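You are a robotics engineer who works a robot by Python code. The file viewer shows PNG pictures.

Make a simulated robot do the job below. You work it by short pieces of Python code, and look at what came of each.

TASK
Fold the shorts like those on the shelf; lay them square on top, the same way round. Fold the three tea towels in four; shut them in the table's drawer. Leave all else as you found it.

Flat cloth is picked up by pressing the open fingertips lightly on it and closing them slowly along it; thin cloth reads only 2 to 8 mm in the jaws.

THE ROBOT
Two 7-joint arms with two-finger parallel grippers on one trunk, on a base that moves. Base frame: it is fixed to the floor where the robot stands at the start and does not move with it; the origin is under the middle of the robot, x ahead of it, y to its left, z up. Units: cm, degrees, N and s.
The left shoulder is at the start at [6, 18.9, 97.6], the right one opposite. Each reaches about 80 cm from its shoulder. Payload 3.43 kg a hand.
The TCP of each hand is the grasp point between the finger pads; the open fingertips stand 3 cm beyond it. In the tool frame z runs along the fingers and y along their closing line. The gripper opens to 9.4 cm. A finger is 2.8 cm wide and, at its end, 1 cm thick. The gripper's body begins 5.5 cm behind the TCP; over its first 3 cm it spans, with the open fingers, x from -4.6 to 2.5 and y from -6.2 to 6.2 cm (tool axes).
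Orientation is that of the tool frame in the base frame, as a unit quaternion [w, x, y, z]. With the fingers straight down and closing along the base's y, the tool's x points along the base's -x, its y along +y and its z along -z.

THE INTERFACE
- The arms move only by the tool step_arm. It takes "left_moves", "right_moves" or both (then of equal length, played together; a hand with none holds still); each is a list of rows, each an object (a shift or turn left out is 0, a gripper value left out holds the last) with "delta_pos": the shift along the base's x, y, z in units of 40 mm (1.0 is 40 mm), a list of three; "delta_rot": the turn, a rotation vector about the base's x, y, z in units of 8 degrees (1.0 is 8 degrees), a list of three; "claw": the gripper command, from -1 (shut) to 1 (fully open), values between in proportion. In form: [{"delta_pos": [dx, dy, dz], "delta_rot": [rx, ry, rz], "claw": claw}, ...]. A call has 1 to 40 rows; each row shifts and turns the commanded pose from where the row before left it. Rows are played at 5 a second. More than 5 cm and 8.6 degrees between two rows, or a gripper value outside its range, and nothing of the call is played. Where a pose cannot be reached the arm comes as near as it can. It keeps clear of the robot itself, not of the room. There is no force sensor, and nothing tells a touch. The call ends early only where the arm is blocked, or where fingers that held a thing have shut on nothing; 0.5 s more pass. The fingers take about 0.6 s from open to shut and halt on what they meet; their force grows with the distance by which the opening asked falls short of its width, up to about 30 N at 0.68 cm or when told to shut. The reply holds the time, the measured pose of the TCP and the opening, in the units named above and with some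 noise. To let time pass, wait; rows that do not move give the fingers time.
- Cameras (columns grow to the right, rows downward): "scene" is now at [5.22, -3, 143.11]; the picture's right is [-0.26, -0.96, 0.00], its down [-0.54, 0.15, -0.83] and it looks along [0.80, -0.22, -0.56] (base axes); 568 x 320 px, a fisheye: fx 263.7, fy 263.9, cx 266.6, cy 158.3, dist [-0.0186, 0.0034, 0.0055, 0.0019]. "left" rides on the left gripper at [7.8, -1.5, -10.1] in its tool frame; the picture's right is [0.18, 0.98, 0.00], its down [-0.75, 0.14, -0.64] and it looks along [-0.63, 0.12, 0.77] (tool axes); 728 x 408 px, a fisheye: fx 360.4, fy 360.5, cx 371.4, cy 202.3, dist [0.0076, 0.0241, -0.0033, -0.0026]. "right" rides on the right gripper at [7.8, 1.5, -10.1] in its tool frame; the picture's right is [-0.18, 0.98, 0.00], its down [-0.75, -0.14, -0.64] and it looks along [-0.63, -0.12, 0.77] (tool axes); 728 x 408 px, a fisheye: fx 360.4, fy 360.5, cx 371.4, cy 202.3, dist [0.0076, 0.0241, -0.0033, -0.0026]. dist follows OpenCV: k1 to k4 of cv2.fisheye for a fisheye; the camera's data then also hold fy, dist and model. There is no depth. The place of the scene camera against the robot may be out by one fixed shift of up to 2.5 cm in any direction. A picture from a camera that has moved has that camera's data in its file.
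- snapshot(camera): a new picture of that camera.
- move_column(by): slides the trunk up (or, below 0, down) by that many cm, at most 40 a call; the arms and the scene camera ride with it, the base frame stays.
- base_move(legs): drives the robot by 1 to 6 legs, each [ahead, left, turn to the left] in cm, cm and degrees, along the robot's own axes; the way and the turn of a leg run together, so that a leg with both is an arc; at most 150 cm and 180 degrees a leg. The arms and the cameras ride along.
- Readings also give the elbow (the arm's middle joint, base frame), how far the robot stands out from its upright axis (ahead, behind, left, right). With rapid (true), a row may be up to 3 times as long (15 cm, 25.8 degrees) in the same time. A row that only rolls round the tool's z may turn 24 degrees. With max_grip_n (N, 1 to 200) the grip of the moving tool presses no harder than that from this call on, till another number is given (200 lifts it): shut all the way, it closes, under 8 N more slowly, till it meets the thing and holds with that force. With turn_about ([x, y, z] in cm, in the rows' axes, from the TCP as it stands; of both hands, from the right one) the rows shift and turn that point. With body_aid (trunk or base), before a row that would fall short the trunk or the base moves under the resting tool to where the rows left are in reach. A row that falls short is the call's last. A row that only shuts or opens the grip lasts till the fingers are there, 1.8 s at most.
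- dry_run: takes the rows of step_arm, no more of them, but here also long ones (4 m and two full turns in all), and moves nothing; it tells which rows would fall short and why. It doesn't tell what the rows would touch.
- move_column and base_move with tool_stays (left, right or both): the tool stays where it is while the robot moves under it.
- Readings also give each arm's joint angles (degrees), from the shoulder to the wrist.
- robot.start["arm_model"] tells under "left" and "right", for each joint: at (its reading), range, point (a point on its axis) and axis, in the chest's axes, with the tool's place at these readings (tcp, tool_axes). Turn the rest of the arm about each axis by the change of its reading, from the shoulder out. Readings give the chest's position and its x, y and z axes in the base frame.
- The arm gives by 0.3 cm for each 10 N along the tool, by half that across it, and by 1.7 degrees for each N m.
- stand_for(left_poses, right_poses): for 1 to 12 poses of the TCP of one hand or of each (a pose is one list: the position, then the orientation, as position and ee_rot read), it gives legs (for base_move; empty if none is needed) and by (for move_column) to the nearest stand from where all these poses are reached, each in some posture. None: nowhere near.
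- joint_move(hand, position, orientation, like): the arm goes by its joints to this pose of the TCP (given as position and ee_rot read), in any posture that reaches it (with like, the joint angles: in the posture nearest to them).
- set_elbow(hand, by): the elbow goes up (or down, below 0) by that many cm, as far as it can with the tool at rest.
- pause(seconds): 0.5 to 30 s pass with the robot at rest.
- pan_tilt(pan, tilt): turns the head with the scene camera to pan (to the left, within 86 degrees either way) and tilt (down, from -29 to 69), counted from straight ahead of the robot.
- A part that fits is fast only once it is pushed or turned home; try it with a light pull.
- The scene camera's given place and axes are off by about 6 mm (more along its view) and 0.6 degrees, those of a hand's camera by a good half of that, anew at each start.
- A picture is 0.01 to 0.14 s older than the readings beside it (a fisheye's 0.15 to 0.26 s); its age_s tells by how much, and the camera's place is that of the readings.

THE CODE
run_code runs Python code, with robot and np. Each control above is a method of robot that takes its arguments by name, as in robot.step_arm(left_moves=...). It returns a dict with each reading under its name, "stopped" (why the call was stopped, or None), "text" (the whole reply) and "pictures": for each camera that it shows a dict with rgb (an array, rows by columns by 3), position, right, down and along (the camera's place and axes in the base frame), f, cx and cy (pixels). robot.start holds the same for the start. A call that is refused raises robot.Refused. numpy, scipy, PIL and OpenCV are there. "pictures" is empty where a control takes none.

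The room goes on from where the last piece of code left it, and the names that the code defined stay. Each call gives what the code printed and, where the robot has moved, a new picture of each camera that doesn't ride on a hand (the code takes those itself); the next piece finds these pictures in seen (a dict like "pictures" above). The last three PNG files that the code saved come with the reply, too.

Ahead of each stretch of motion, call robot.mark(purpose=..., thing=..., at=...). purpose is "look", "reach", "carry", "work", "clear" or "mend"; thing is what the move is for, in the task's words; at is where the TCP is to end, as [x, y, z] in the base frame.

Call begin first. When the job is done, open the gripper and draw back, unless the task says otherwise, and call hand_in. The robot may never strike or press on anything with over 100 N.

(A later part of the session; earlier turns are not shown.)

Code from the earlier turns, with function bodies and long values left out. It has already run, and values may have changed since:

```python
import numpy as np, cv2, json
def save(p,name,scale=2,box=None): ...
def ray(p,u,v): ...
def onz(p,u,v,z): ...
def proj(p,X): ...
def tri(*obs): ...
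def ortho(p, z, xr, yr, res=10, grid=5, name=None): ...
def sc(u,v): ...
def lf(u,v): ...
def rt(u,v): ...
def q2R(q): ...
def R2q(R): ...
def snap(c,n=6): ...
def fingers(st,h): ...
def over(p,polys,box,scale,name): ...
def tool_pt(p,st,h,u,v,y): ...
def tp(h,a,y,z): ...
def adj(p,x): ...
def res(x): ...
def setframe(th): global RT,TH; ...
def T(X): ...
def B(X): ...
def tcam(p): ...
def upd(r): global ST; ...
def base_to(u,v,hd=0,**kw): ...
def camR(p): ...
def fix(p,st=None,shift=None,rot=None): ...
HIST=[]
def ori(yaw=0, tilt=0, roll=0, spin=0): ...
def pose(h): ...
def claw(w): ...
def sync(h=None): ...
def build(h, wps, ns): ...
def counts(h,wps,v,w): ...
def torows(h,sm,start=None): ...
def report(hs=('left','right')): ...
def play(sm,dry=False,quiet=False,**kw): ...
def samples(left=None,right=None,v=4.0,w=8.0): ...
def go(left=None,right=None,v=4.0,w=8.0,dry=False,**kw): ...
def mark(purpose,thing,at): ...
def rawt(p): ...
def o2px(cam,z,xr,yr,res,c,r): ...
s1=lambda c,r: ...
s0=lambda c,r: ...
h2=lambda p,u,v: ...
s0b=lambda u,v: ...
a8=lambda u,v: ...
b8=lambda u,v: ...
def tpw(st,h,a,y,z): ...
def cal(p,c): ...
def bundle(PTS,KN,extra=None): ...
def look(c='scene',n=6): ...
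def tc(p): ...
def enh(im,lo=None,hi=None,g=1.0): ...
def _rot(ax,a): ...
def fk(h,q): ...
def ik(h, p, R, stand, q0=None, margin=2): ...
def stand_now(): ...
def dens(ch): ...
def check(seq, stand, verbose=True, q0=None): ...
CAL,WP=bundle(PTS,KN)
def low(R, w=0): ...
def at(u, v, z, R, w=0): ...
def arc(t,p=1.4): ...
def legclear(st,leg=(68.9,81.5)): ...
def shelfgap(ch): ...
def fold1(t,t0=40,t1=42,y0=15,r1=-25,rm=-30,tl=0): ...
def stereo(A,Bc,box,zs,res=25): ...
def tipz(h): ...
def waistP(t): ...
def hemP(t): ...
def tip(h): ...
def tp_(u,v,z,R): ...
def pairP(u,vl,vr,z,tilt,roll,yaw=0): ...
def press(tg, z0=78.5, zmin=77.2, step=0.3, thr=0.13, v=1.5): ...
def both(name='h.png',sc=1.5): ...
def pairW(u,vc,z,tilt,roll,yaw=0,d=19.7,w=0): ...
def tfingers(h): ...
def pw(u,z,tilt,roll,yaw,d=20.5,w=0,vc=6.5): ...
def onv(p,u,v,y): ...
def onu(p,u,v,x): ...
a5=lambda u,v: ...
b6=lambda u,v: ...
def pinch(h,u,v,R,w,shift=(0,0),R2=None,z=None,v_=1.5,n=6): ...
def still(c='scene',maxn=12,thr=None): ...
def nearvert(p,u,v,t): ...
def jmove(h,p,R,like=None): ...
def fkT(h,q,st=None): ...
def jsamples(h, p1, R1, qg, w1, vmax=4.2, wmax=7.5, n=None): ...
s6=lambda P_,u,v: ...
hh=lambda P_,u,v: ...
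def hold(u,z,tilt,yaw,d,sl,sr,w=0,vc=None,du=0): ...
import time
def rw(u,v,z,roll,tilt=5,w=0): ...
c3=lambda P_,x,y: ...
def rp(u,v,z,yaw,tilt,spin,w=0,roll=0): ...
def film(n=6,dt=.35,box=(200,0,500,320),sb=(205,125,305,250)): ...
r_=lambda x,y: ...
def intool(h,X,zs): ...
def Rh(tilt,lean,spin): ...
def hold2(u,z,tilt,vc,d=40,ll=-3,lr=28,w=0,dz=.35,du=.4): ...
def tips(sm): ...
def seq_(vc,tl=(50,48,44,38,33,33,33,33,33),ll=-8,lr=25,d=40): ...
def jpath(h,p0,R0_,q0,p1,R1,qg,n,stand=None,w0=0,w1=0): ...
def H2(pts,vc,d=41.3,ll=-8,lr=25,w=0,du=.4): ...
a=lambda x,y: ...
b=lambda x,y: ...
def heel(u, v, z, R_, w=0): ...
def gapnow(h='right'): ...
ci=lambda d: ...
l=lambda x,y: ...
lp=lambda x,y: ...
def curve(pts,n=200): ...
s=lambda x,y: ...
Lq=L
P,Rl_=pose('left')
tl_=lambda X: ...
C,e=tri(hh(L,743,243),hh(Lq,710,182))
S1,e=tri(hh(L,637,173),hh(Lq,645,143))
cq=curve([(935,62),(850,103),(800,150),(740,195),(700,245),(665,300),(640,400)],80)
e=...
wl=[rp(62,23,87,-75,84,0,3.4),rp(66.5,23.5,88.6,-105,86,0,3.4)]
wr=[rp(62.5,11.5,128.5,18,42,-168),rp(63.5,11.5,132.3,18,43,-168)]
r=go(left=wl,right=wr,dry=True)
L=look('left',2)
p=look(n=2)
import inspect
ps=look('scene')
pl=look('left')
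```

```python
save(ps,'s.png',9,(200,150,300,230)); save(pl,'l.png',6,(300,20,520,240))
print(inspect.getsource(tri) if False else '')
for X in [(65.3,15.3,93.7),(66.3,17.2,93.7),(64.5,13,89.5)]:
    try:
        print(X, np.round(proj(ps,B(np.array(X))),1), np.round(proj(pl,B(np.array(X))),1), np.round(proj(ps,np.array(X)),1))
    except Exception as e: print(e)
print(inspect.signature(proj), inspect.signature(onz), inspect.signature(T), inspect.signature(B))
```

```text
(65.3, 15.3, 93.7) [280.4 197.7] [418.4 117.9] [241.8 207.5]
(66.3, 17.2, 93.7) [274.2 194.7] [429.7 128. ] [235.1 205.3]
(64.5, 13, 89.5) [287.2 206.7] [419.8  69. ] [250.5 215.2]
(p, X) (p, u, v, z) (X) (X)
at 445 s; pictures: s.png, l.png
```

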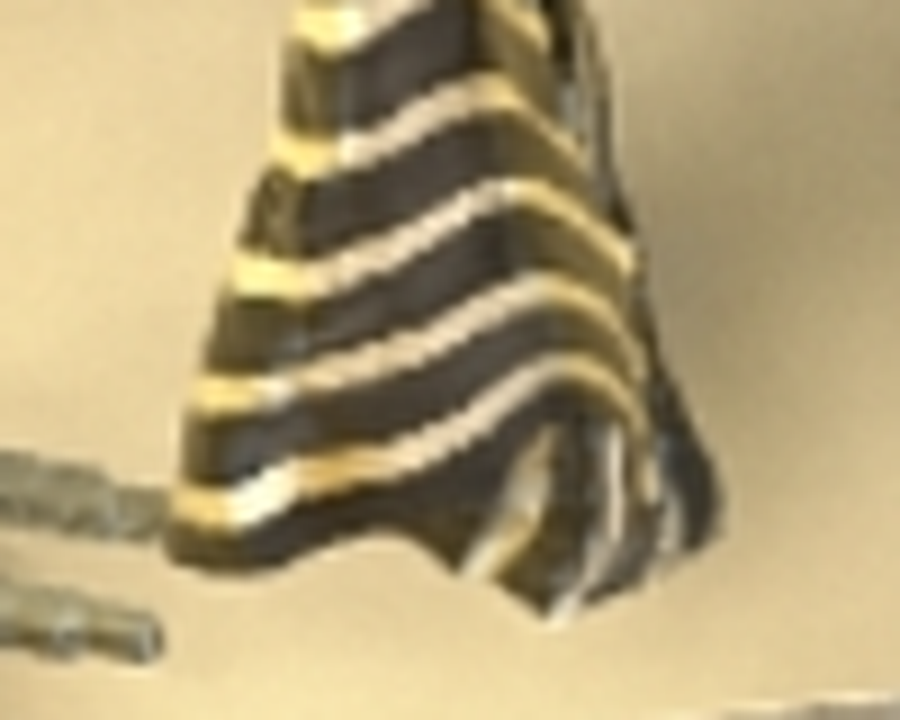

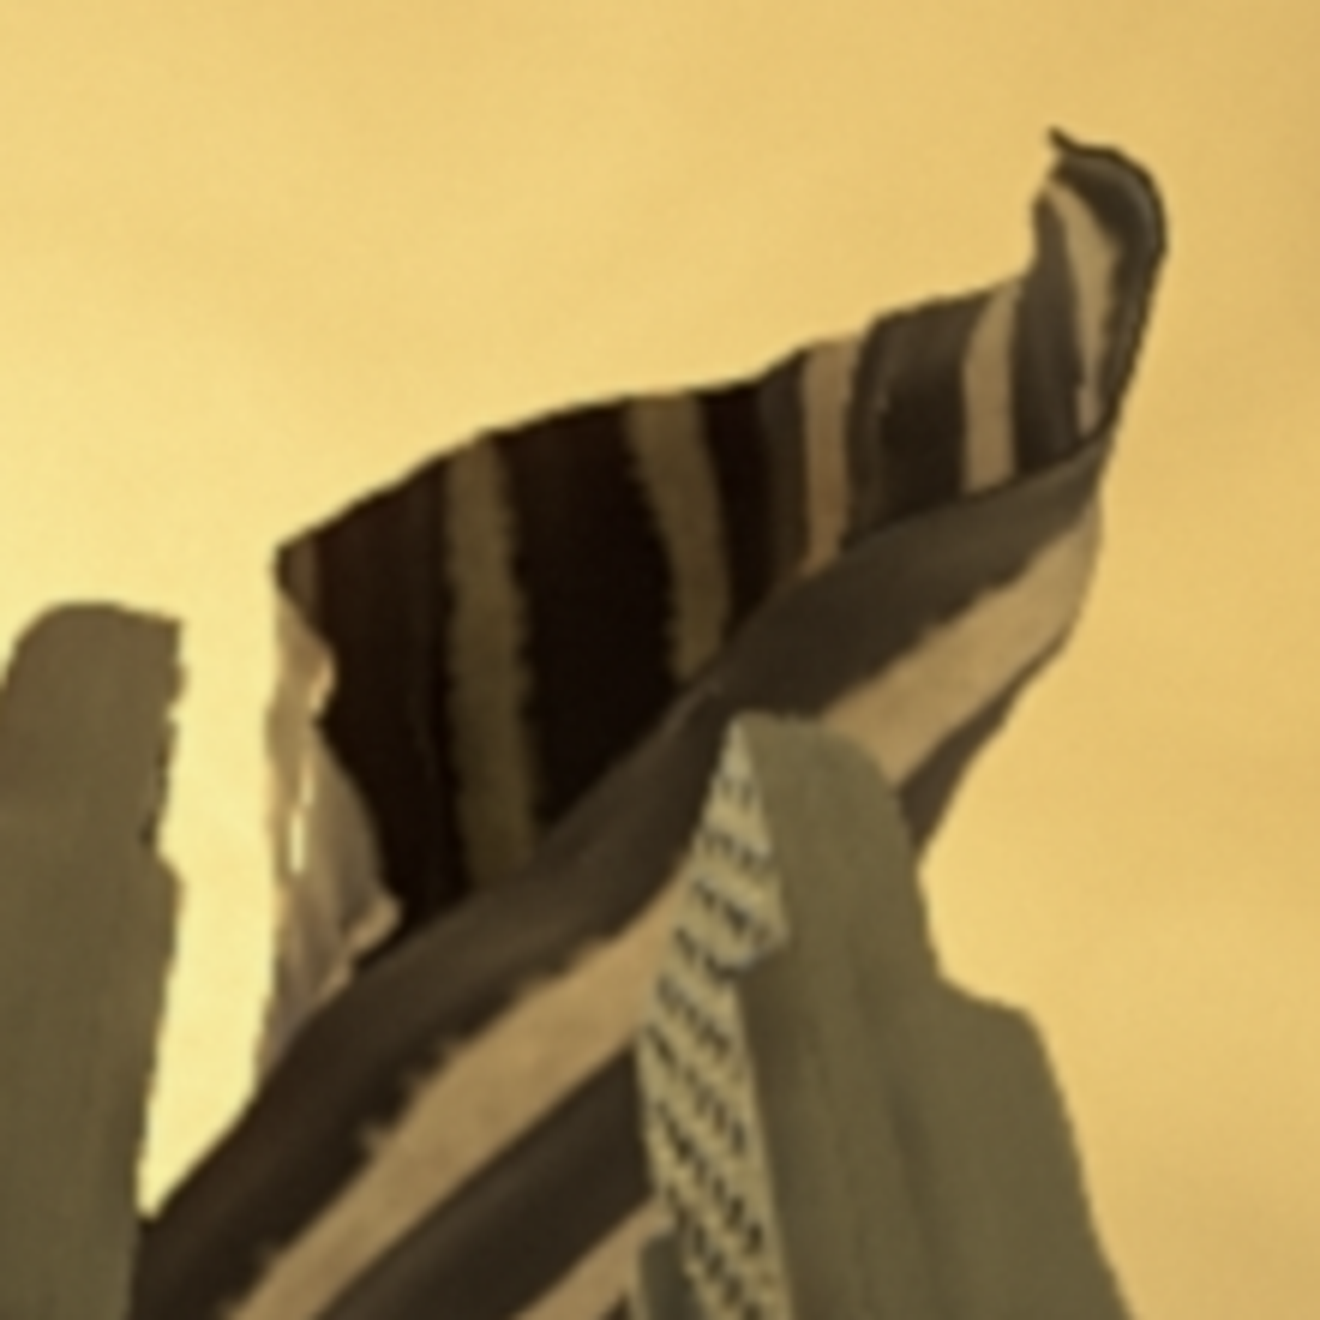

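```python
def Lp(x,y): return (pl,300+x/6-0.5+1/12,20+y/6-0.5+1/12)
def Sp(x,y): return (ps,200+x/9-0.5+1/18,150+y/9-0.5+1/18)
for X in [(65.3,15.3,93.7),(66.3,17.2,93.7),(64.5,13,89.5)]:
    print(X, np.round(proj(pl,np.array(X)),1))
print('stripe1',tri(Lp(295,555),Sp(472,575)))
print('stripe2',tri(Lp(470,445),Sp(560,618)))
print('stripe3',tri(Lp(665,395),Sp(650,572)))
for v in (13,14,15,16,17,18): print(v,'C',np.round(onv(*Lp(399,913),v),1), np.round(proj(ps,onv(*Lp(399,913),v)),1))
for v in (8,10,12,13,14): print(v,'S1',np.round(onv(*Lp(295,555),v),1), np.round(proj(ps,onv(*Lp(295,555),v)),1))
print(np.round(pl['position'],1), T(pl['position']))
```

```text
(65.3, 15.3, 93.7) [370.1 168.7]
(66.3, 17.2, 93.7) [377.6 187. ]
(64.5, 13, 89.5) [379.2  98. ]
stripe1 (array([63.13, 12.52, 91.62]), [0.74, 0.74])
stripe2 (array([63.28,  9.7 , 90.1 ]), [0.54, 0.54])
stripe3 (array([65.07,  6.4 , 89.59]), [0.76, 0.76])
13 C [64.7 13.  95.4] [249.3 205.6]
14 C [64.9 14.  94.8] [246.  206.4]
15 C [65.  15.  94.2] [242.7 207.5]
16 C [65.2 16.  93.6] [239.5 208.2]
17 C [65.3 17.  93. ] [236.3 209.2]
18 C [65.5 18.  92.4] [233.2 209.9]
8 S1 [61.3  8.  93.2] [268.1 217.1]
10 S1 [61.8 10.  92.4] [261.1 217.7]
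12 S1 [62.3 12.  91.5] [254.3 218.3]
13 S1 [62.6 13.  91.1] [250.9 218.4]
14 S1 [62.8 14.  90.7] [247.7 218.8]
[68.4 36.1 81.5] [60.88157705 47.73738031 81.50674982]
at 445 s; pictures: none, as the robot has not moved
```

```python
edgeL=np.array([(140,1225),(250,1110),(300,1025),(390,945),(480,895),(540,850),(620,760),(700,680),(790,590),(880,530),(1000,485),(1100,445)],float)
tt=np.linspace(0,len(edgeL)-1,200); eL=np.c_[np.interp(tt,range(len(edgeL)),edgeL[:,0]),np.interp(tt,range(len(edgeL)),edgeL[:,1])]
for sp in [(400,532),(360,540),(320,558),(280,570),(240,575),(200,570),(168,550)]:
    r=[tri(Lp(*e),Sp(*sp)) for e in eL]
    er=np.array([x[1][0] for x in r]); 
    idx=[i for i in range(1,199) if er[i]<=er[i-1] and er[i]<er[i+1]]
    print(sp,[(np.round(eL[i]).tolist(),np.round(r[i][0],1).tolist(),er[i]) for i in idx][:3], er.min())
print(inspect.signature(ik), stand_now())
for tl in (88,95,100,105,110):
  for sp in (0,-15,15):
    wp=rp(64.1,12.9,94.0,-112,tl,sp)
    print(tl,sp,ik('left',wp[0],wp[1],stand_now(),np.array([17.3, 82.8, 20.8, 54.9, -122.1, -97.4, 18.4])))
```

```text
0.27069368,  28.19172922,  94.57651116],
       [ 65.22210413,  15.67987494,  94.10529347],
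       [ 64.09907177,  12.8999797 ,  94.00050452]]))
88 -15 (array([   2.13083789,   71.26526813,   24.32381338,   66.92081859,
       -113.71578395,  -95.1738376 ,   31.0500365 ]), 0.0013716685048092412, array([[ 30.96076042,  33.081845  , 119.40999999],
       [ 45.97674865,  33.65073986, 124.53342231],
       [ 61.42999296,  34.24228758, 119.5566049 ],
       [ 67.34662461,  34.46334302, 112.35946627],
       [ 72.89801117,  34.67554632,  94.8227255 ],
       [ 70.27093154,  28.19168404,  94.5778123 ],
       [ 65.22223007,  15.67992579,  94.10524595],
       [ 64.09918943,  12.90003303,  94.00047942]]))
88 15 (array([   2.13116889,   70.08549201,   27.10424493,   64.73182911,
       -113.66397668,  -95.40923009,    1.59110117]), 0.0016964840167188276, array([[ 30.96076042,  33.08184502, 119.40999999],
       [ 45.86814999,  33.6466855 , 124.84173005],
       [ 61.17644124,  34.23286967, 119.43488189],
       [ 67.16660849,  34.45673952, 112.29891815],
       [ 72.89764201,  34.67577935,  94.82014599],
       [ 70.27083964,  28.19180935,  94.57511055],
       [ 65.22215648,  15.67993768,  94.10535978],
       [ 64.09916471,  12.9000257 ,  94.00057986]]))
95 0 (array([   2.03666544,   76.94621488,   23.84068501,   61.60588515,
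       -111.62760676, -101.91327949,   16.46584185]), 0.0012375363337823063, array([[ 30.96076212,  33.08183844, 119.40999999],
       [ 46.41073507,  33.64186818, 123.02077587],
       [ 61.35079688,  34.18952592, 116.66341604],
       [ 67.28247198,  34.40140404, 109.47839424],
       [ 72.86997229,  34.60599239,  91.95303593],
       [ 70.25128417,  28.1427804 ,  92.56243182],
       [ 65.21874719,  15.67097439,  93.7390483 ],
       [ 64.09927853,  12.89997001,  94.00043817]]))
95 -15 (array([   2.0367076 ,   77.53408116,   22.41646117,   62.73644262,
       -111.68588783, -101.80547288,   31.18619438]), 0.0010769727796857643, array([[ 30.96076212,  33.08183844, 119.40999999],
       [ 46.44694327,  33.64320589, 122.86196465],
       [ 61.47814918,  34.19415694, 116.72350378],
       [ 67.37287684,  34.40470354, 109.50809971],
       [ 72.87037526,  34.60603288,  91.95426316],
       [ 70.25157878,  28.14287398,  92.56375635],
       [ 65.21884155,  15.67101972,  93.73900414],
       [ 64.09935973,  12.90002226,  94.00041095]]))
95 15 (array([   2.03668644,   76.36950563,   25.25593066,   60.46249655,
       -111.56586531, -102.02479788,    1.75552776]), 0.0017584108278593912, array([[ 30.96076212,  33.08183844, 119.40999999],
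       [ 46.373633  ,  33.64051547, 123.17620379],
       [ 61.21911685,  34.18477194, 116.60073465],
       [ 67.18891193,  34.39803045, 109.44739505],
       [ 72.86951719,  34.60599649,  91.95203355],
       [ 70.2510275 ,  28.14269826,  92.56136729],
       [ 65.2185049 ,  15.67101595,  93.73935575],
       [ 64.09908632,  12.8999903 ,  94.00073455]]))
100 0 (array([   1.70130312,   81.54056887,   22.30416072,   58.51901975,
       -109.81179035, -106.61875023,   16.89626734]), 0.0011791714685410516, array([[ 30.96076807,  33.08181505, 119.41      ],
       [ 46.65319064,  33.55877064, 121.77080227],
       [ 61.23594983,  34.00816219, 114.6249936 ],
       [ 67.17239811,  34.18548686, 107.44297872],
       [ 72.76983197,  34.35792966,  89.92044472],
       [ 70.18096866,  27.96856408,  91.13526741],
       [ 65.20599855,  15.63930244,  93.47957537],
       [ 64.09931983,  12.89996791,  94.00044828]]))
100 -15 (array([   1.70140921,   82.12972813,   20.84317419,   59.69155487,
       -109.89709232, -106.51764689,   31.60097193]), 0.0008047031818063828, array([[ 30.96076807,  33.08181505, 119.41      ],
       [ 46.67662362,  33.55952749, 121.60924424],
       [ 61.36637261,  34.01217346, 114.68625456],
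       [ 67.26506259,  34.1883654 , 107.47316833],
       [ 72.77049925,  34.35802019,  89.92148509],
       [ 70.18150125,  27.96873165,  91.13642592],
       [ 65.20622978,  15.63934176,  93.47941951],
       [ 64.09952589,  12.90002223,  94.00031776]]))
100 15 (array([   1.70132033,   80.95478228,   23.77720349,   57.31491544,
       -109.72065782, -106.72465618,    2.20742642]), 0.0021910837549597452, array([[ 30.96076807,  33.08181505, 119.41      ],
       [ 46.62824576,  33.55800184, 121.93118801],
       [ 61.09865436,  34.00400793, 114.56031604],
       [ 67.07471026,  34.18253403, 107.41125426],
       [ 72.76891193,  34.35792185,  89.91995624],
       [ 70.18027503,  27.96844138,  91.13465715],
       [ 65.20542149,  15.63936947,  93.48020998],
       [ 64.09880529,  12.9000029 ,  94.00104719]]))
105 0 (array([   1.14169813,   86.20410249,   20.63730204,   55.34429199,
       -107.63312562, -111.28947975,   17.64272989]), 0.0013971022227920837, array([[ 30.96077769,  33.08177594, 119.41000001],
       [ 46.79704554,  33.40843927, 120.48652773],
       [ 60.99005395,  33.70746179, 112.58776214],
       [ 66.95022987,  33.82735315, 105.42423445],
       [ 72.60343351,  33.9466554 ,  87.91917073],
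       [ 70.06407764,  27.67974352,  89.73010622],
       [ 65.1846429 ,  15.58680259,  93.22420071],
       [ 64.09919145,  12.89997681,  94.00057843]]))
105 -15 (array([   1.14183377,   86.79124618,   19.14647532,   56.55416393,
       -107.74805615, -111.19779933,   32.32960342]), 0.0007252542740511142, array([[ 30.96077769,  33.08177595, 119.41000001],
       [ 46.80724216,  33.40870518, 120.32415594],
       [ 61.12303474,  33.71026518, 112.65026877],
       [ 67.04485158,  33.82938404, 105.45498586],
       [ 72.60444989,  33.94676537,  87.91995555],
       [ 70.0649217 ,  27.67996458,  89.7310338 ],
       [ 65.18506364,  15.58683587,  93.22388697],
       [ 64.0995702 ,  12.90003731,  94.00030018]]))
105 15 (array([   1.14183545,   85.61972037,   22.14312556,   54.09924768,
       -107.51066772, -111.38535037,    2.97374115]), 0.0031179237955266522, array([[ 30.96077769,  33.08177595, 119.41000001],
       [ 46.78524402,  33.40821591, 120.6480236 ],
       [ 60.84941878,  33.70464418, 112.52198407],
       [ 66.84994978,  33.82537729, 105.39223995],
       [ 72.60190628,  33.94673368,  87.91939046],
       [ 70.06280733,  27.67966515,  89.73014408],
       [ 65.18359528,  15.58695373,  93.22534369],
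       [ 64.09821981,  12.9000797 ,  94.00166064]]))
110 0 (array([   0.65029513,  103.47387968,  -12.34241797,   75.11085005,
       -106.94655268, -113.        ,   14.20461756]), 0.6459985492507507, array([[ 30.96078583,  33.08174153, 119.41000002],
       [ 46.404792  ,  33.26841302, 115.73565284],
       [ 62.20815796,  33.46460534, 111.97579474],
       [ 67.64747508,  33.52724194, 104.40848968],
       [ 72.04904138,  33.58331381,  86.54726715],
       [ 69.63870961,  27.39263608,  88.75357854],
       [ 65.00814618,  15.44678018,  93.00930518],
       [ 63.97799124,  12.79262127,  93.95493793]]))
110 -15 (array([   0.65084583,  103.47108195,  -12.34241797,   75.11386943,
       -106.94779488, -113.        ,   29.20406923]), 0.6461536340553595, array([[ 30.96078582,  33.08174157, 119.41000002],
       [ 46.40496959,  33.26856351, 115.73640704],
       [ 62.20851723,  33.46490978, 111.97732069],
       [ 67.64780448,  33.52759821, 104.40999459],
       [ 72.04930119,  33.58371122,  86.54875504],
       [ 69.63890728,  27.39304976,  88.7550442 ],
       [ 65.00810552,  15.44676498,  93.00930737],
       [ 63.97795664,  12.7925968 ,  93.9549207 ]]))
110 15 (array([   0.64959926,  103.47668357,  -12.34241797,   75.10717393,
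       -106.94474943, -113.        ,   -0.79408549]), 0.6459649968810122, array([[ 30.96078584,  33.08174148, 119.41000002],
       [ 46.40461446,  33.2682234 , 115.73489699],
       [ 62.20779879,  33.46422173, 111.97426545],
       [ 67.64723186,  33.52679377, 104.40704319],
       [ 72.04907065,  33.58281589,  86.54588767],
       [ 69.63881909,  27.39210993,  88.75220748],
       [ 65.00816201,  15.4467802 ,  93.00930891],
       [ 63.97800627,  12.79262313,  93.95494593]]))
at 445 s; pictures: none, as the robot has not moved
```

```python
for sp in [(400,532),(360,540),(320,558),(280,570),(240,575),(200,570),(168,550)]:
    r=[tri(Lp(*e),Sp(*sp)) for e in eL]
    er=np.array([x[1][0] for x in r]); 
    idx=[i for i in range(1,199) if er[i]<=er[i-1] and er[i]<er[i+1]]
    print(sp,[(np.round(eL[i]).tolist(),np.round(r[i][0],1).tolist(),er[i]) for i in idx][:2], er.min())
for e in edgeL[2:]:
    print(e,[np.round(onv(*Lp(*e),v),1).tolist() for v in (15,17,19,21)])
```

```text
(400, 532) [([319.0, 1008.0], [64.0, 14.7, 95.8], np.float64(0.29)), ([339.0, 990.0], [64.2, 14.7, 95.5], np.float64(0.3))] 0.29
(360, 540) [([304.0, 1021.0], [64.2, 16.0, 95.2], np.float64(0.24)), ([324.0, 1004.0], [64.4, 16.0, 94.9], np.float64(0.25))] 0.24
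(320, 558) [([309.0, 1017.0], [64.4, 17.4, 94.1], np.float64(0.36)), ([334.0, 995.0], [64.6, 17.4, 93.7], np.float64(0.37))] 0.36
(280, 570) [([324.0, 1004.0], [64.8, 18.9, 92.9], np.float64(0.39)), ([349.0, 982.0], [65.0, 18.9, 92.5], np.float64(0.4))] 0.39
(240, 575) [([319.0, 1008.0], [65.1, 20.3, 92.0], np.float64(0.3)), ([349.0, 982.0], [65.3, 20.3, 91.6], np.float64(0.31))] 0.3
(200, 570) [([334.0, 995.0], [65.7, 21.7, 91.0], np.float64(0.05)), ([374.0, 959.0], [65.9, 21.8, 90.6], np.float64(0.06))] 0.05
(168, 550) [([152.0, 1212.0], [64.9, 22.4, 93.5], np.float64(0.28)), ([183.0, 1181.0], [65.2, 22.4, 93.0], np.float64(0.29))] 0.07
[ 300. 1025.] [[64.1, 15.0, 96.1], [64.5, 17.0, 94.7], [64.9, 19.0, 93.3], [65.4, 21.0, 92.0]]
[390. 945.] [[65.0, 15.0, 94.7], [65.3, 17.0, 93.4], [65.7, 19.0, 92.2], [66.0, 21.0, 90.9]]
[480. 895.] [[65.9, 15.0, 93.7], [66.1, 17.0, 92.5], [66.4, 19.0, 91.4], [66.6, 21.0, 90.2]]
[540. 850.] [[66.4, 15.0, 92.9], [66.6, 17.0, 91.8], [66.8, 19.0, 90.7], [67.0, 21.0, 89.6]]
[620. 760.] [[67.0, 15.0, 91.5], [67.2, 17.0, 90.6], [67.3, 19.0, 89.6], [67.4, 21.0, 88.7]]
[700. 680.] [[67.6, 15.0, 90.4], [67.7, 17.0, 89.5], [67.8, 19.0, 88.7], [67.9, 21.0, 87.9]]
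[790. 590.] [[68.3, 15.0, 89.1], [68.3, 17.0, 88.4], [68.3, 19.0, 87.7], [68.3, 21.0, 87.0]]
[880. 530.] [[69.0, 15.0, 88.2], [68.9, 17.0, 87.6], [68.9, 19.0, 86.9], [68.8, 21.0, 86.3]]
[1000.  485.] [[70.0, 15.0, 87.4], [69.8, 17.0, 86.8], [69.7, 19.0, 86.3], [69.5, 21.0, 85.7]]
[1100.  445.] [[70.8, 15.0, 86.7], [70.6, 17.0, 86.2], [70.3, 19.0, 85.7], [70.1, 21.0, 85.2]]
at 445 s; pictures: none, as the robot has not moved
```

```python
print(type(HIST),len(HIST))
e=HIST[-1]
print(type(e), (e.keys() if isinstance(e,dict) else [type(x) for x in e]))
print(CAL if 'CAL' in globals() else None)
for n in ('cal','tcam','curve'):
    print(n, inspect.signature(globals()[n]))
pics=[k for k,v in globals().items() if isinstance(v,dict) and 'rgb' in v]
for k in pics[-40:]:
    v=globals()[k]; print(k, v['rgb'].shape, np.round(v['position'],1))
```

```text
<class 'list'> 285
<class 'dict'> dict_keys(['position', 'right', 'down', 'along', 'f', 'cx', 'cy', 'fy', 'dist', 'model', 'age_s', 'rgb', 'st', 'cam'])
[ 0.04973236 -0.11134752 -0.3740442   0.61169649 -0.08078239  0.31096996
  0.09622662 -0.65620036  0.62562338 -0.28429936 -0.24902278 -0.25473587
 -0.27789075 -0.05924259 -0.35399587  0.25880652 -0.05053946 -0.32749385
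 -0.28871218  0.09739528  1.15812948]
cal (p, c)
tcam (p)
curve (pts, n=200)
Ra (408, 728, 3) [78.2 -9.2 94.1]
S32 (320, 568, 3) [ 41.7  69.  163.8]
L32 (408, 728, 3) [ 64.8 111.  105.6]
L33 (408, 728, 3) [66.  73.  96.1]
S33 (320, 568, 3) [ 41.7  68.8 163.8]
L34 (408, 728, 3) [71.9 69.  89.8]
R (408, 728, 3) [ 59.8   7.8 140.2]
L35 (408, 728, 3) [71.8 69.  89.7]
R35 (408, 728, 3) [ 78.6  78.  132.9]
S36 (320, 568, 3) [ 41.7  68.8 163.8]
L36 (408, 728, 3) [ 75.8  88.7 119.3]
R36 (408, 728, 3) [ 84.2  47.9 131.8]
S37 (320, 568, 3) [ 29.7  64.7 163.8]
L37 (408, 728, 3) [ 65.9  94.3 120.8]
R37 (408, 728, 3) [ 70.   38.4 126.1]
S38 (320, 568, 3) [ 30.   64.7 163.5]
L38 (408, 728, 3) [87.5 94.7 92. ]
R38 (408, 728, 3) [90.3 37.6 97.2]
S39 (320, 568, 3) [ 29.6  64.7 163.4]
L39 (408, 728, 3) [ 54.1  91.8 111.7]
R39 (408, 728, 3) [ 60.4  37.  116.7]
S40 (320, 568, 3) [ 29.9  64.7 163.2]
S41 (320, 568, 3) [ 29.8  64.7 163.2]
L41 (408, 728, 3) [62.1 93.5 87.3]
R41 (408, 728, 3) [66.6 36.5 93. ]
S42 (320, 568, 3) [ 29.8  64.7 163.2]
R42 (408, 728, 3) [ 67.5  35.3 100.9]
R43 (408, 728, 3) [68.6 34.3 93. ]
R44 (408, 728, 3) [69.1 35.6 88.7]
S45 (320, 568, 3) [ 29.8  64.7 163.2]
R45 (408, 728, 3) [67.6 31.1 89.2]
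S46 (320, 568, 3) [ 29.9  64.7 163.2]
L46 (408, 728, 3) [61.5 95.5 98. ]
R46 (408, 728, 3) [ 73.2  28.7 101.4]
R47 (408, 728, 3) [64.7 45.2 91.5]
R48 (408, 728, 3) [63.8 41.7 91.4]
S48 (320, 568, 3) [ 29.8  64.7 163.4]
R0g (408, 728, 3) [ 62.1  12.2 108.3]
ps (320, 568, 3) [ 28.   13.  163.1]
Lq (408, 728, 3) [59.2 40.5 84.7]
at 445 s; pictures: none, as the robot has not moved
```

```python
for i in range(len(HIST)-16,len(HIST)):
    e=HIST[i]; st=e['st']
    try:
        print(i,e['cam'],np.round(T(e['position']),1), list(st.keys()) if i==len(HIST)-1 else '')
    except Exception as ex: print(ex)
st=HIST[-1]['st']; print({k:(v if not isinstance(v,(dict,str)) else type(v)) for k,v in st.items()})
print(np.round(T(pl['position']),1))
pc=cal(pl,CAL); print(np.round(pc['position'],2),np.round(pl['position'],2))
```

```text
269 right [ 59.8   7.6 139.8] 
270 left [52.  31.2 79.8] 
271 scene [ 28.4  12.9 161.6] 
272 right [ 59.8   7.6 139.8] 
273 left [68.6 37.  81.7] 
274 scene [ 28.5  12.9 161.6] 
275 left [68.6 37.  81.7] 
276 scene [ 28.5  12.9 161.6] 
277 left [68.6 37.  81.7] 
278 scene [ 28.5  12.9 161.6] 
279 left [68.6 37.  81.7] 
280 scene [ 28.5  12.9 161.6] 
281 left [68.6 37.  81.7] 
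282 scene [ 28.5  12.9 161.6] 
283 scene [ 28.5  12.9 161.6] 
284 left [68.6 37.  81.7] ['stopped', 'text', 'clock', 'left_position', 'left_ee_rot', 'left_gripper_width', 'left_joint angles', 'left_elbow', 'right_position', 'right_ee_rot', 'right_gripper_width', 'right_joint angles', 'right_elbow', 'trunk travel left (down, up)', 'robot x, y, heading', 'stands out', 'chest position', 'chest axes', 'head pan, tilt', 'pictures', 'arm_model', "right joints allow a turn about the tool's z of", "left joints allow a turn about the tool's z of", 'cut short', 'right hand out of reach, approached as far as the arm can']
{'stopped': None, 'text': <class 'str'>, 'clock': 443.3, 'left_position': [70.86, 13.88, 88.8], 'left_ee_rot': [0.362, 0.619, 0.392, -0.577], 'left_gripper_width': 3.5, 'left_joint angles': [17.3, 82.8, 20.8, 54.9, -122.1, -97.4, 18.4], 'left_elbow': [66.49, 30.71, 114.3], 'right_position': [62.49, -0.26, 134.32], 'right_ee_rot': [-0.062, 0.93, -0.037, 0.36], 'right_gripper_width': 0.21, 'right_joint angles': [-33.4, -9.9, -16.7, 126.8, -16.8, 39.2, -143.2], 'right_elbow': [23.4, -12.91, 150.81], 'trunk travel left (down, up)': [-76.6, 22.4], 'robot x, y, heading': [27.12, 9.29, -10.2], 'stands out': [53.0, 26.0, 36.0, 29.0], 'chest position': [27.24, 9.49, 119.36], 'chest axes': [[0.984, -0.1781, -0.0012], [0.1781, 0.984, -0.0005], [0.0013, 0.0003, 1.0]], 'head pan, tilt': [-8.1, 52.0], 'pictures': <class 'dict'>, 'arm_model': <class 'dict'>, "right joints allow a turn about the tool's z of": [310.0, -30.0], "left joints allow a turn about the tool's z of": [200.0, -150.0], 'cut short': <class 'str'>, 'right hand out of reach, approached as far as the arm can': <class 'str'>}
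[60.9 47.7 81.5]
[68.27 35.2  81.33] [68.44 36.08 81.51]
at 445 s; pictures: none, as the robot has not moved
```

```python
for i in range(262,272):
    e=HIST[i]; print(i,e['cam'],e['st']['clock'],np.round(T(np.array(e['st']['right_position'])),1),np.round(T(np.array(e['st']['left_position'])),1))
p270=tcam(cal(HIST[270],CAL)); save(p270,'a.png',2)
# the left fingertips in the scene picture
from PIL import Image, ImageDraw
Rl=rp(66.5,23.5,88.6,-105,86,0)[1]; t=np.array(tip('left')); print(t)
for s in (-1,1):
    X=t+Rl[:,1]*s*2.25; print(np.round(X,1),(np.array(proj(ps,X))-[200,150]+0.5)*9)
```

```text
262 left 420.4 [ 70.1  13.4 130.6] [59.9 26.8 91. ]
263 scene 420.4 [ 70.1  13.4 130.6] [59.9 26.8 91. ]
264 right 420.4 [ 70.1  13.4 130.6] [59.9 26.8 91. ]
265 left 430.6 [ 70.2  13.4 130.6] [72.4 24.4 91.2]
266 scene 430.6 [ 70.2  13.4 130.6] [72.4 24.4 91.2]
267 left 435.9 [ 60.1  10.9 127.4] [62.5 29.8 89.4]
268 scene 435.9 [ 60.1  10.9 127.4] [62.5 29.8 89.4]
269 right 435.9 [ 60.1  10.9 127.4] [62.5 29.8 89.4]
270 left 440.0 [ 60.1  10.9 127.4] [59.  22.8 86.6]
271 scene 440.0 [ 60.1  10.9 127.4] [59.  22.8 86.6]
[66.44925352 23.43958386 88.58161827]
Traceback (most recent call last):
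  File "code206", line 8, in <module>
    X=t+Rl[:,1]*s*2.25; print(np.round(X,1),(np.array(proj(ps,X))-[200,150]+0.5)*9)
        ~~^^^^^
TypeError: Single rotation is not subscriptable.
at 445 s; pictures: a.png
```

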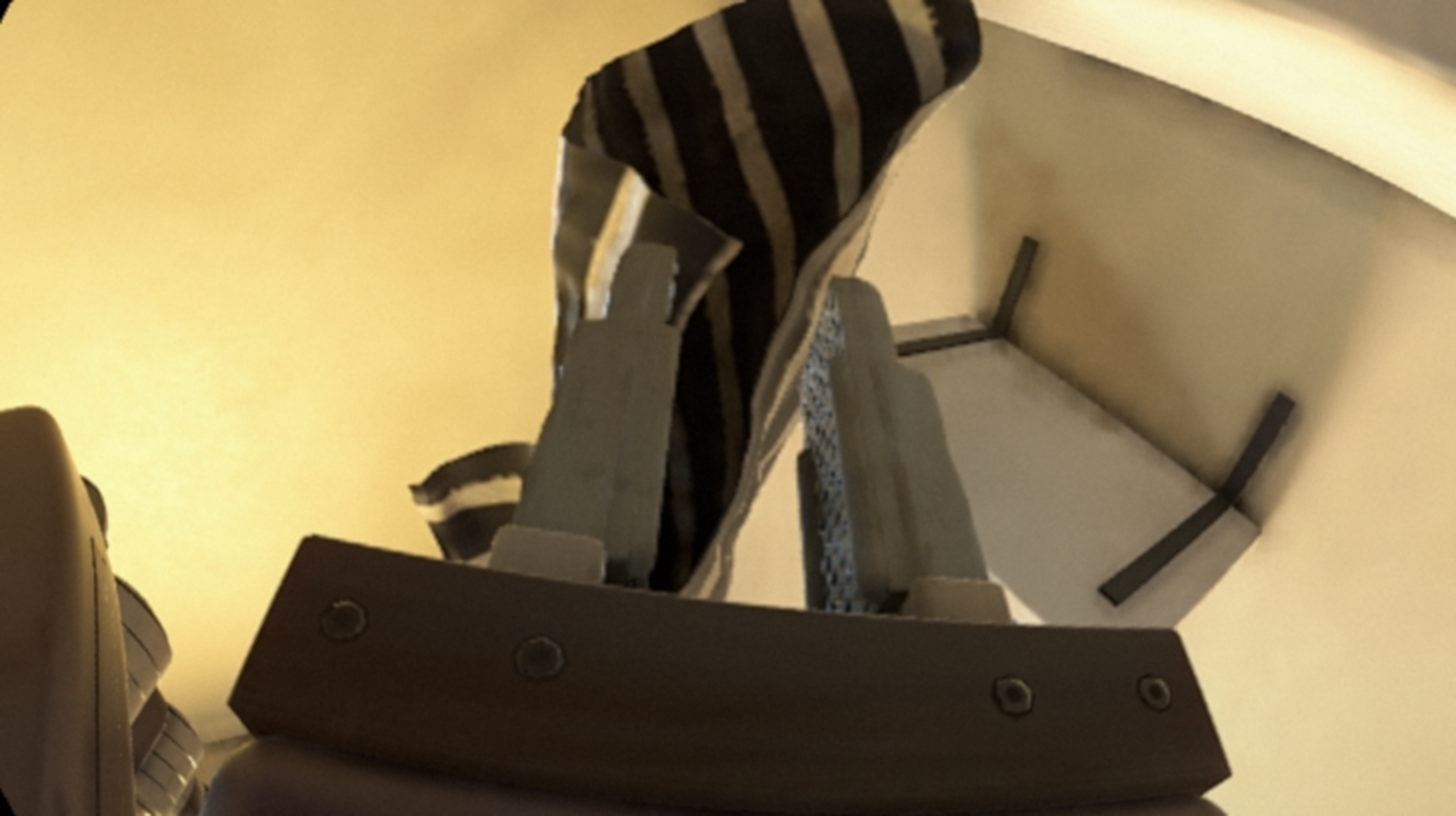

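```python
pA=dict(p270); pA['position']=np.array(p270['position'])+np.array([1.45,0,6.93])
print('C',tri(hh(pA,742,243),Lp(399,913)))
print('S1',tri(hh(pA,636,168),Lp(300,640)),tri(hh(pA,636,168),Lp(295,555)))
edgeA=np.array([(680,596),(720,530),(745,460),(758,390),(780,320),(800,270),(840,220),(880,170),(915,115),(960,85),(980,55)],float)
tt=np.linspace(0,len(edgeA)-1,200); eA=np.c_[np.interp(tt,range(len(edgeA)),edgeA[:,0]),np.interp(tt,range(len(edgeA)),edgeA[:,1])]
for e in edgeL:
    r=[tri(hh(pA,*a),Lp(*e)) for a in eA]; er=np.array([x[1][0] for x in r]); i=er.argmin()
    print(e,np.round(eA[i]),np.round(r[i][0],1),er[i], np.round((np.array(proj(ps,r[i][0]))-[200,150]+0.5)*9))
hemL=[(399,913),(370,810),(318,722),(330,670),(278,590),(285,550),(470,445)]
edgeH=np.array([(742,243),(690,210),(650,185),(636,168),(600,155),(563,135),(587,78),(635,52)],float)
tt=np.linspace(0,len(edgeH)-1,200); eH=np.c_[np.interp(tt,range(len(edgeH)),edgeH[:,0]),np.interp(tt,range(len(edgeH)),edgeH[:,1])]
for e in hemL:
    r=[tri(hh(pA,*a),Lp(*e)) for a in eH]; er=np.array([x[1][0] for x in r]); i=er.argmin()
    print('hem',e,np.round(eH[i]),np.round(r[i][0],1),er[i], np.round((np.array(proj(ps,r[i][0]))-[200,150]+0.5)*9))
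Rl=Rl.as_matrix()
for s in (-1,1):
    X=t+Rl[:,1]*s*2.25; print(np.round(X,1),(np.array(proj(ps,X))-[200,150]+0.5)*9)
```

```text
C (array([65.13, 15.67, 93.7 ]), [0.08, 0.08])
S1 (array([62.86, 13.12, 92.18]), [0.08, 0.08]) (array([62.66, 13.25, 91.62]), [0.57, 0.57])
[ 140. 1225.] [756. 403.] [63.7 19.3 96.2] 0.02 [254. 543.]
[ 250. 1110.] [775. 336.] [64.5 18.6 94.9] 0.0 [280. 538.]
[ 300. 1025.] [790. 294.] [64.8 18.4 93.8] 0.01 [289. 544.]
[390. 945.] [817. 249.] [65.5 18.2 92.7] 0.01 [297. 540.]
[480. 895.] [841. 218.] [66.2 18.  92. ] 0.01 [304. 530.]
[540. 850.] [861. 193.] [66.7 18.  91.3] 0.0 [304. 528.]
[620. 760.] [892. 151.] [67.2 18.1 90.1] 0.01 [303. 531.]
[700. 680.] [915. 116.] [67.7 18.1 89.1] 0.01 [306. 531.]
[790. 590.] [967.  75.] [68.3 18.9 87.7] 0.0 [287. 538.]
[880. 530.] [980.  55.] [68.9 18.6 87.1] 0.05 [295. 531.]
[1000.  485.] [980.  55.] [69.8 17.8 86.9] 0.3 [317. 508.]
[1100.  445.] [980.  55.] [70.7 17.  86.7] 0.54 [335. 488.]
hem (399, 913) [742. 243.] [65.1 15.7 93.7] 0.08 [370. 528.]
hem (370, 810) [702. 217.] [64.4 14.6 93.3] 0.0 [406. 550.]
hem (318, 722) [661. 192.] [63.4 13.8 92.8] 0.0 [433. 580.]
hem (330, 670) [640. 173.] [63.2 12.8 92.5] 0.0 [465. 585.]
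hem (278, 590) [592. 151.] [62.1 11.7 92.2] 0.0 [502. 615.]
hem (285, 550) [570. 139.] [61.8 10.6 92.1] 0.01 [536. 619.]
hem (470, 445) [584.  85.] [63.4  7.5 91.1] 0.01 [623. 580.]
[64.3 24.  88.6] [147.72171974 643.03201771]
[68.6 22.9 88.6] [174.05930823 530.60915279]
at 445 s; pictures: none, as the robot has not moved
```

```python
ims=[]
for i in (268,271,274,283):
    im=Image.fromarray(HIST[i]['rgb'][110:240,190:300]).resize((110*4,130*4),Image.LANCZOS); ims.append(np.array(im))
Image.fromarray(np.hstack(ims)).save('a.png')
ims=[np.array(Image.fromarray(HIST[i]['rgb'][20:320,280:520]).resize((480,600),Image.LANCZOS)) for i in (273,277,284)]
Image.fromarray(np.hstack(ims)).save('b.png')
```

```text
at 445 s; pictures: a.png, b.png
```

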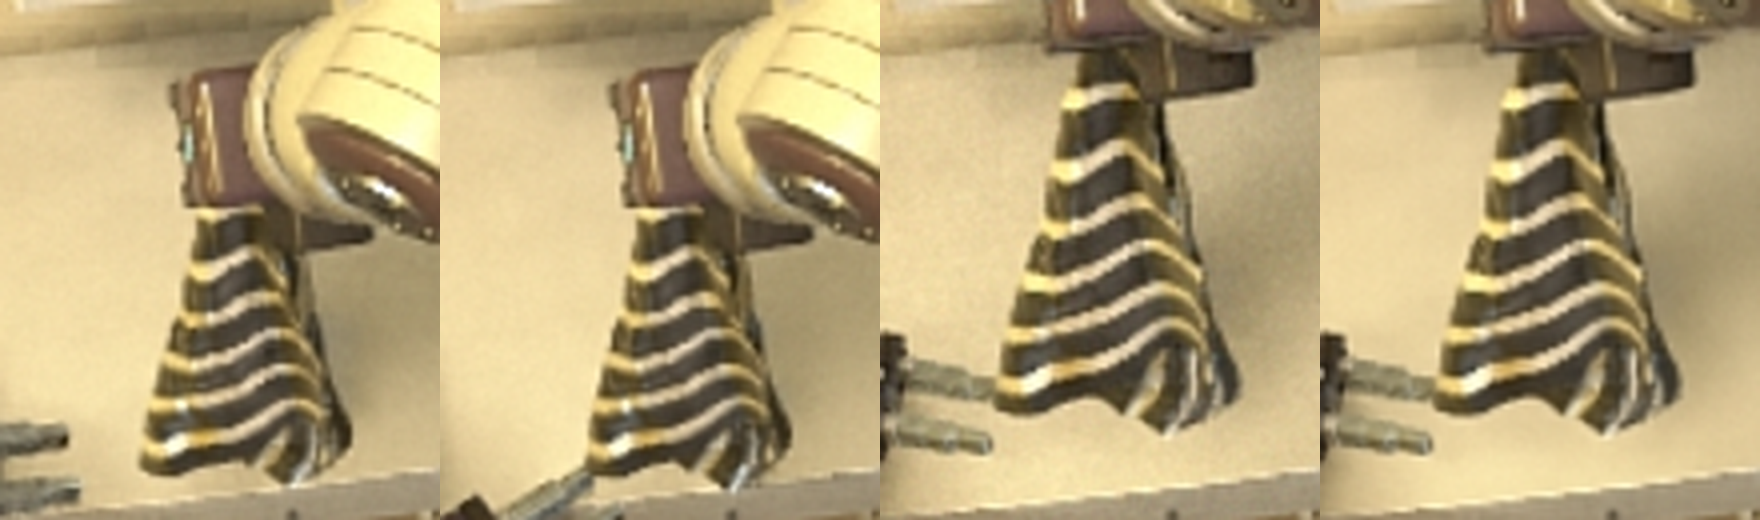

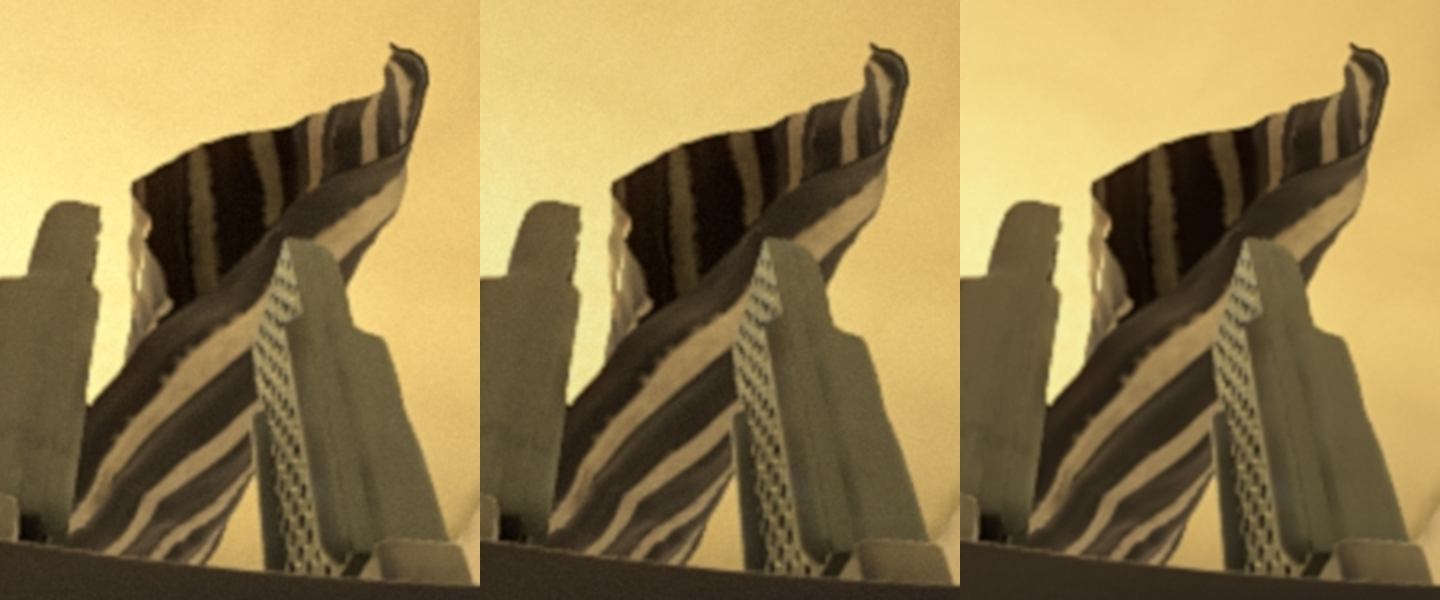

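```python
mark('reach','corner of the black tea towel',(64.1,13,94.5))
W=[rp(63.4,20.0,89.2,-96,88,0,4.2),rp(63.8,13.2,90.4,-93,92,0,4.2)]
print(go(left=W,v=3.0,dry=True))
go(left=W,v=3.0)
pl=look('left'); ps=look('scene')
save(pl,'l.png',2); save(ps,'s.png',9,(200,150,300,230))
print(tip('left'), np.array(proj(pl,np.array([65.13,15.67,93.7])))*2, np.array(proj(pl,np.array([62.86,13.12,92.18])))*2)
```

```text
dry 5 every row is in reach
{'stopped': None, 'text': 'every row is in reach', 'every row is in reach': '', 'pictures': {}}
left [63.98 16.14 90.24] off [ 0.02 -0.06 -0.06] 0.4 w 4.2 q [5.9, 72.5, 33.6, 71.0, -99.1, -92.5, 3.1]
[63.80543565 13.14585873 90.35074834] [764.25807239 532.38777147] [682.70070487 380.13690771]
at 447 s; pictures: scene, l.png, s.png
```

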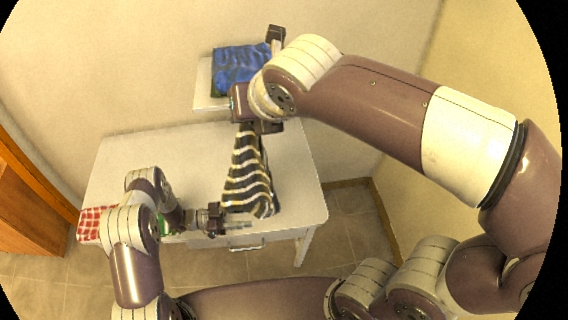

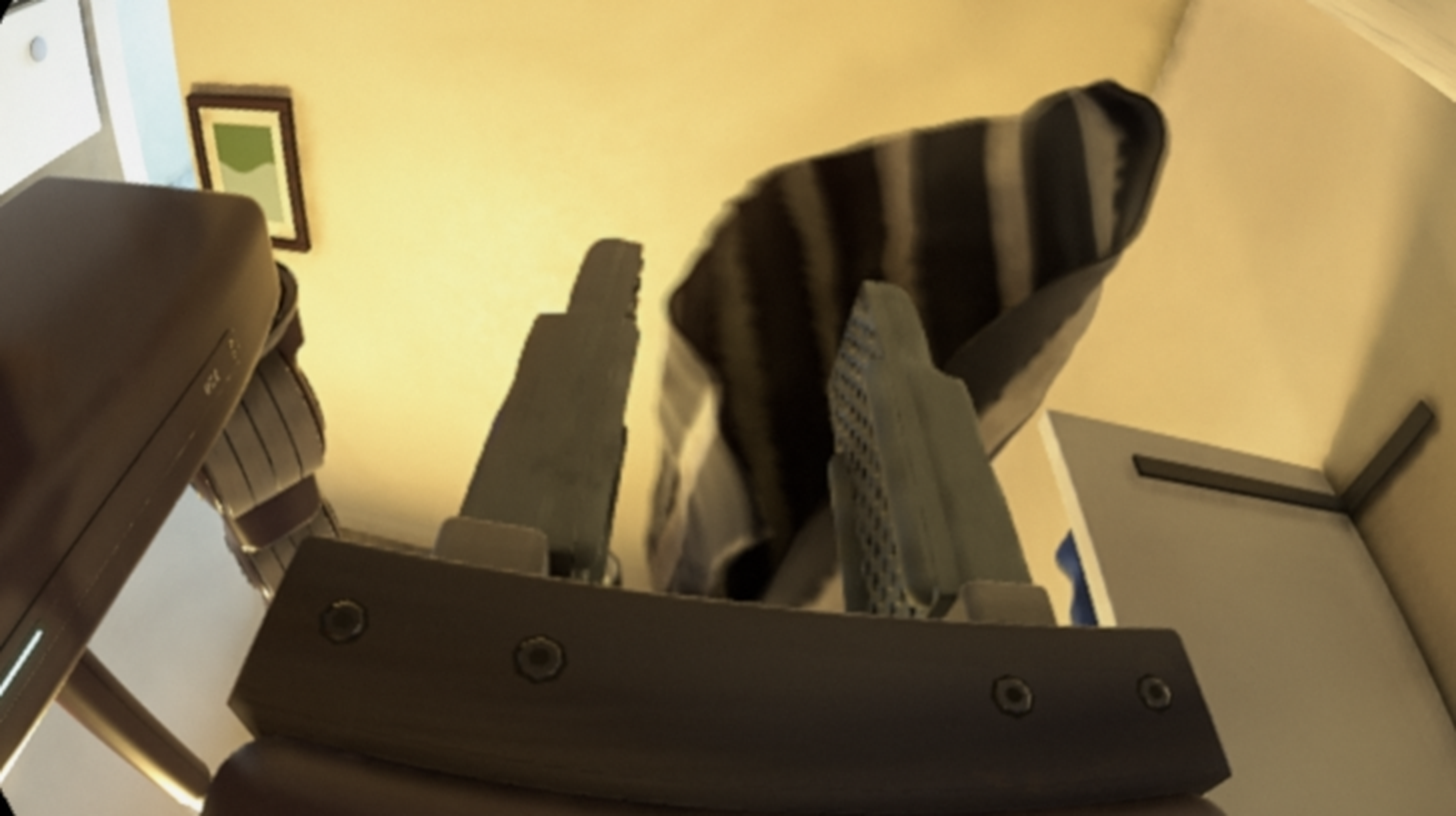

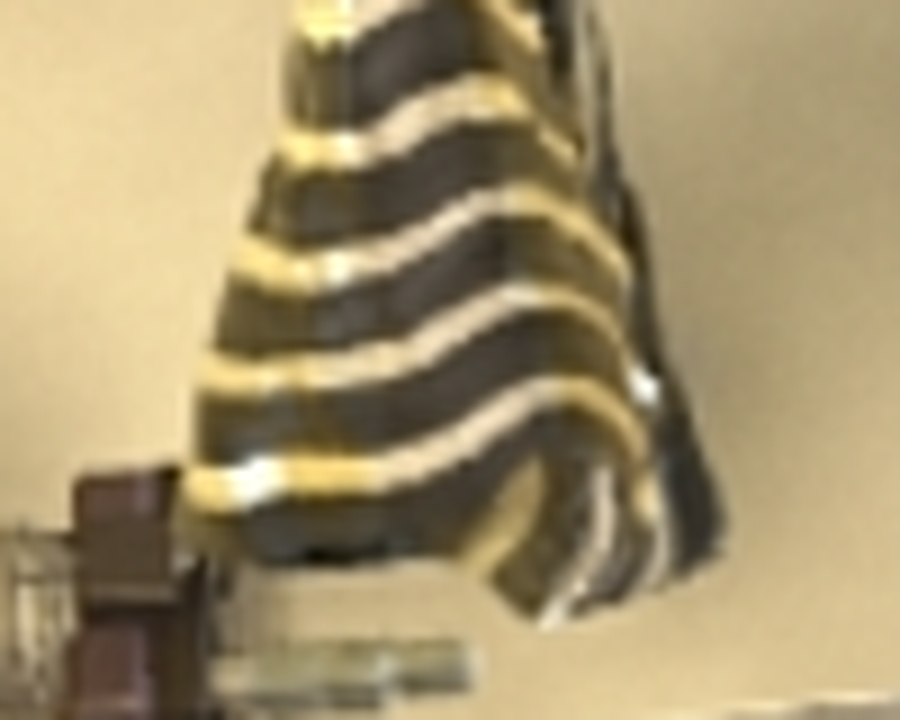

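```python
pl0=look('left'); save(pl0,'a.png',2)
W=[rp(63.9,13.0,94.4,-94,101,0,4.2)]
print(go(left=W,v=1.3,dry=True)['text'])
go(left=W,v=1.3)
pl=look('left',3); ps=look('scene',3)
save(pl,'l.png',2); save(ps,'s.png',9,(200,150,300,230))
print(tip('left'), np.array(proj(pl,np.array([65.13,15.67,93.7])))*2, np.array(proj(pl,np.array([62.86,13.12,92.18])))*2)
```

```text
dry 3 every row is in reach
every row is in reach
left [64.12 15.83 93.85] off [ 0.02 -0.11  0.02] 0.3 w 4.2 q [4.7, 71.9, 33.2, 71.2, -98.3, -101.4, 3.6]
[63.90524152 12.89228124 94.41573826] [797.48844862 418.58984779] [702.54930588 231.54314238]
at 451 s; pictures: scene, a.png, l.png, s.png
```

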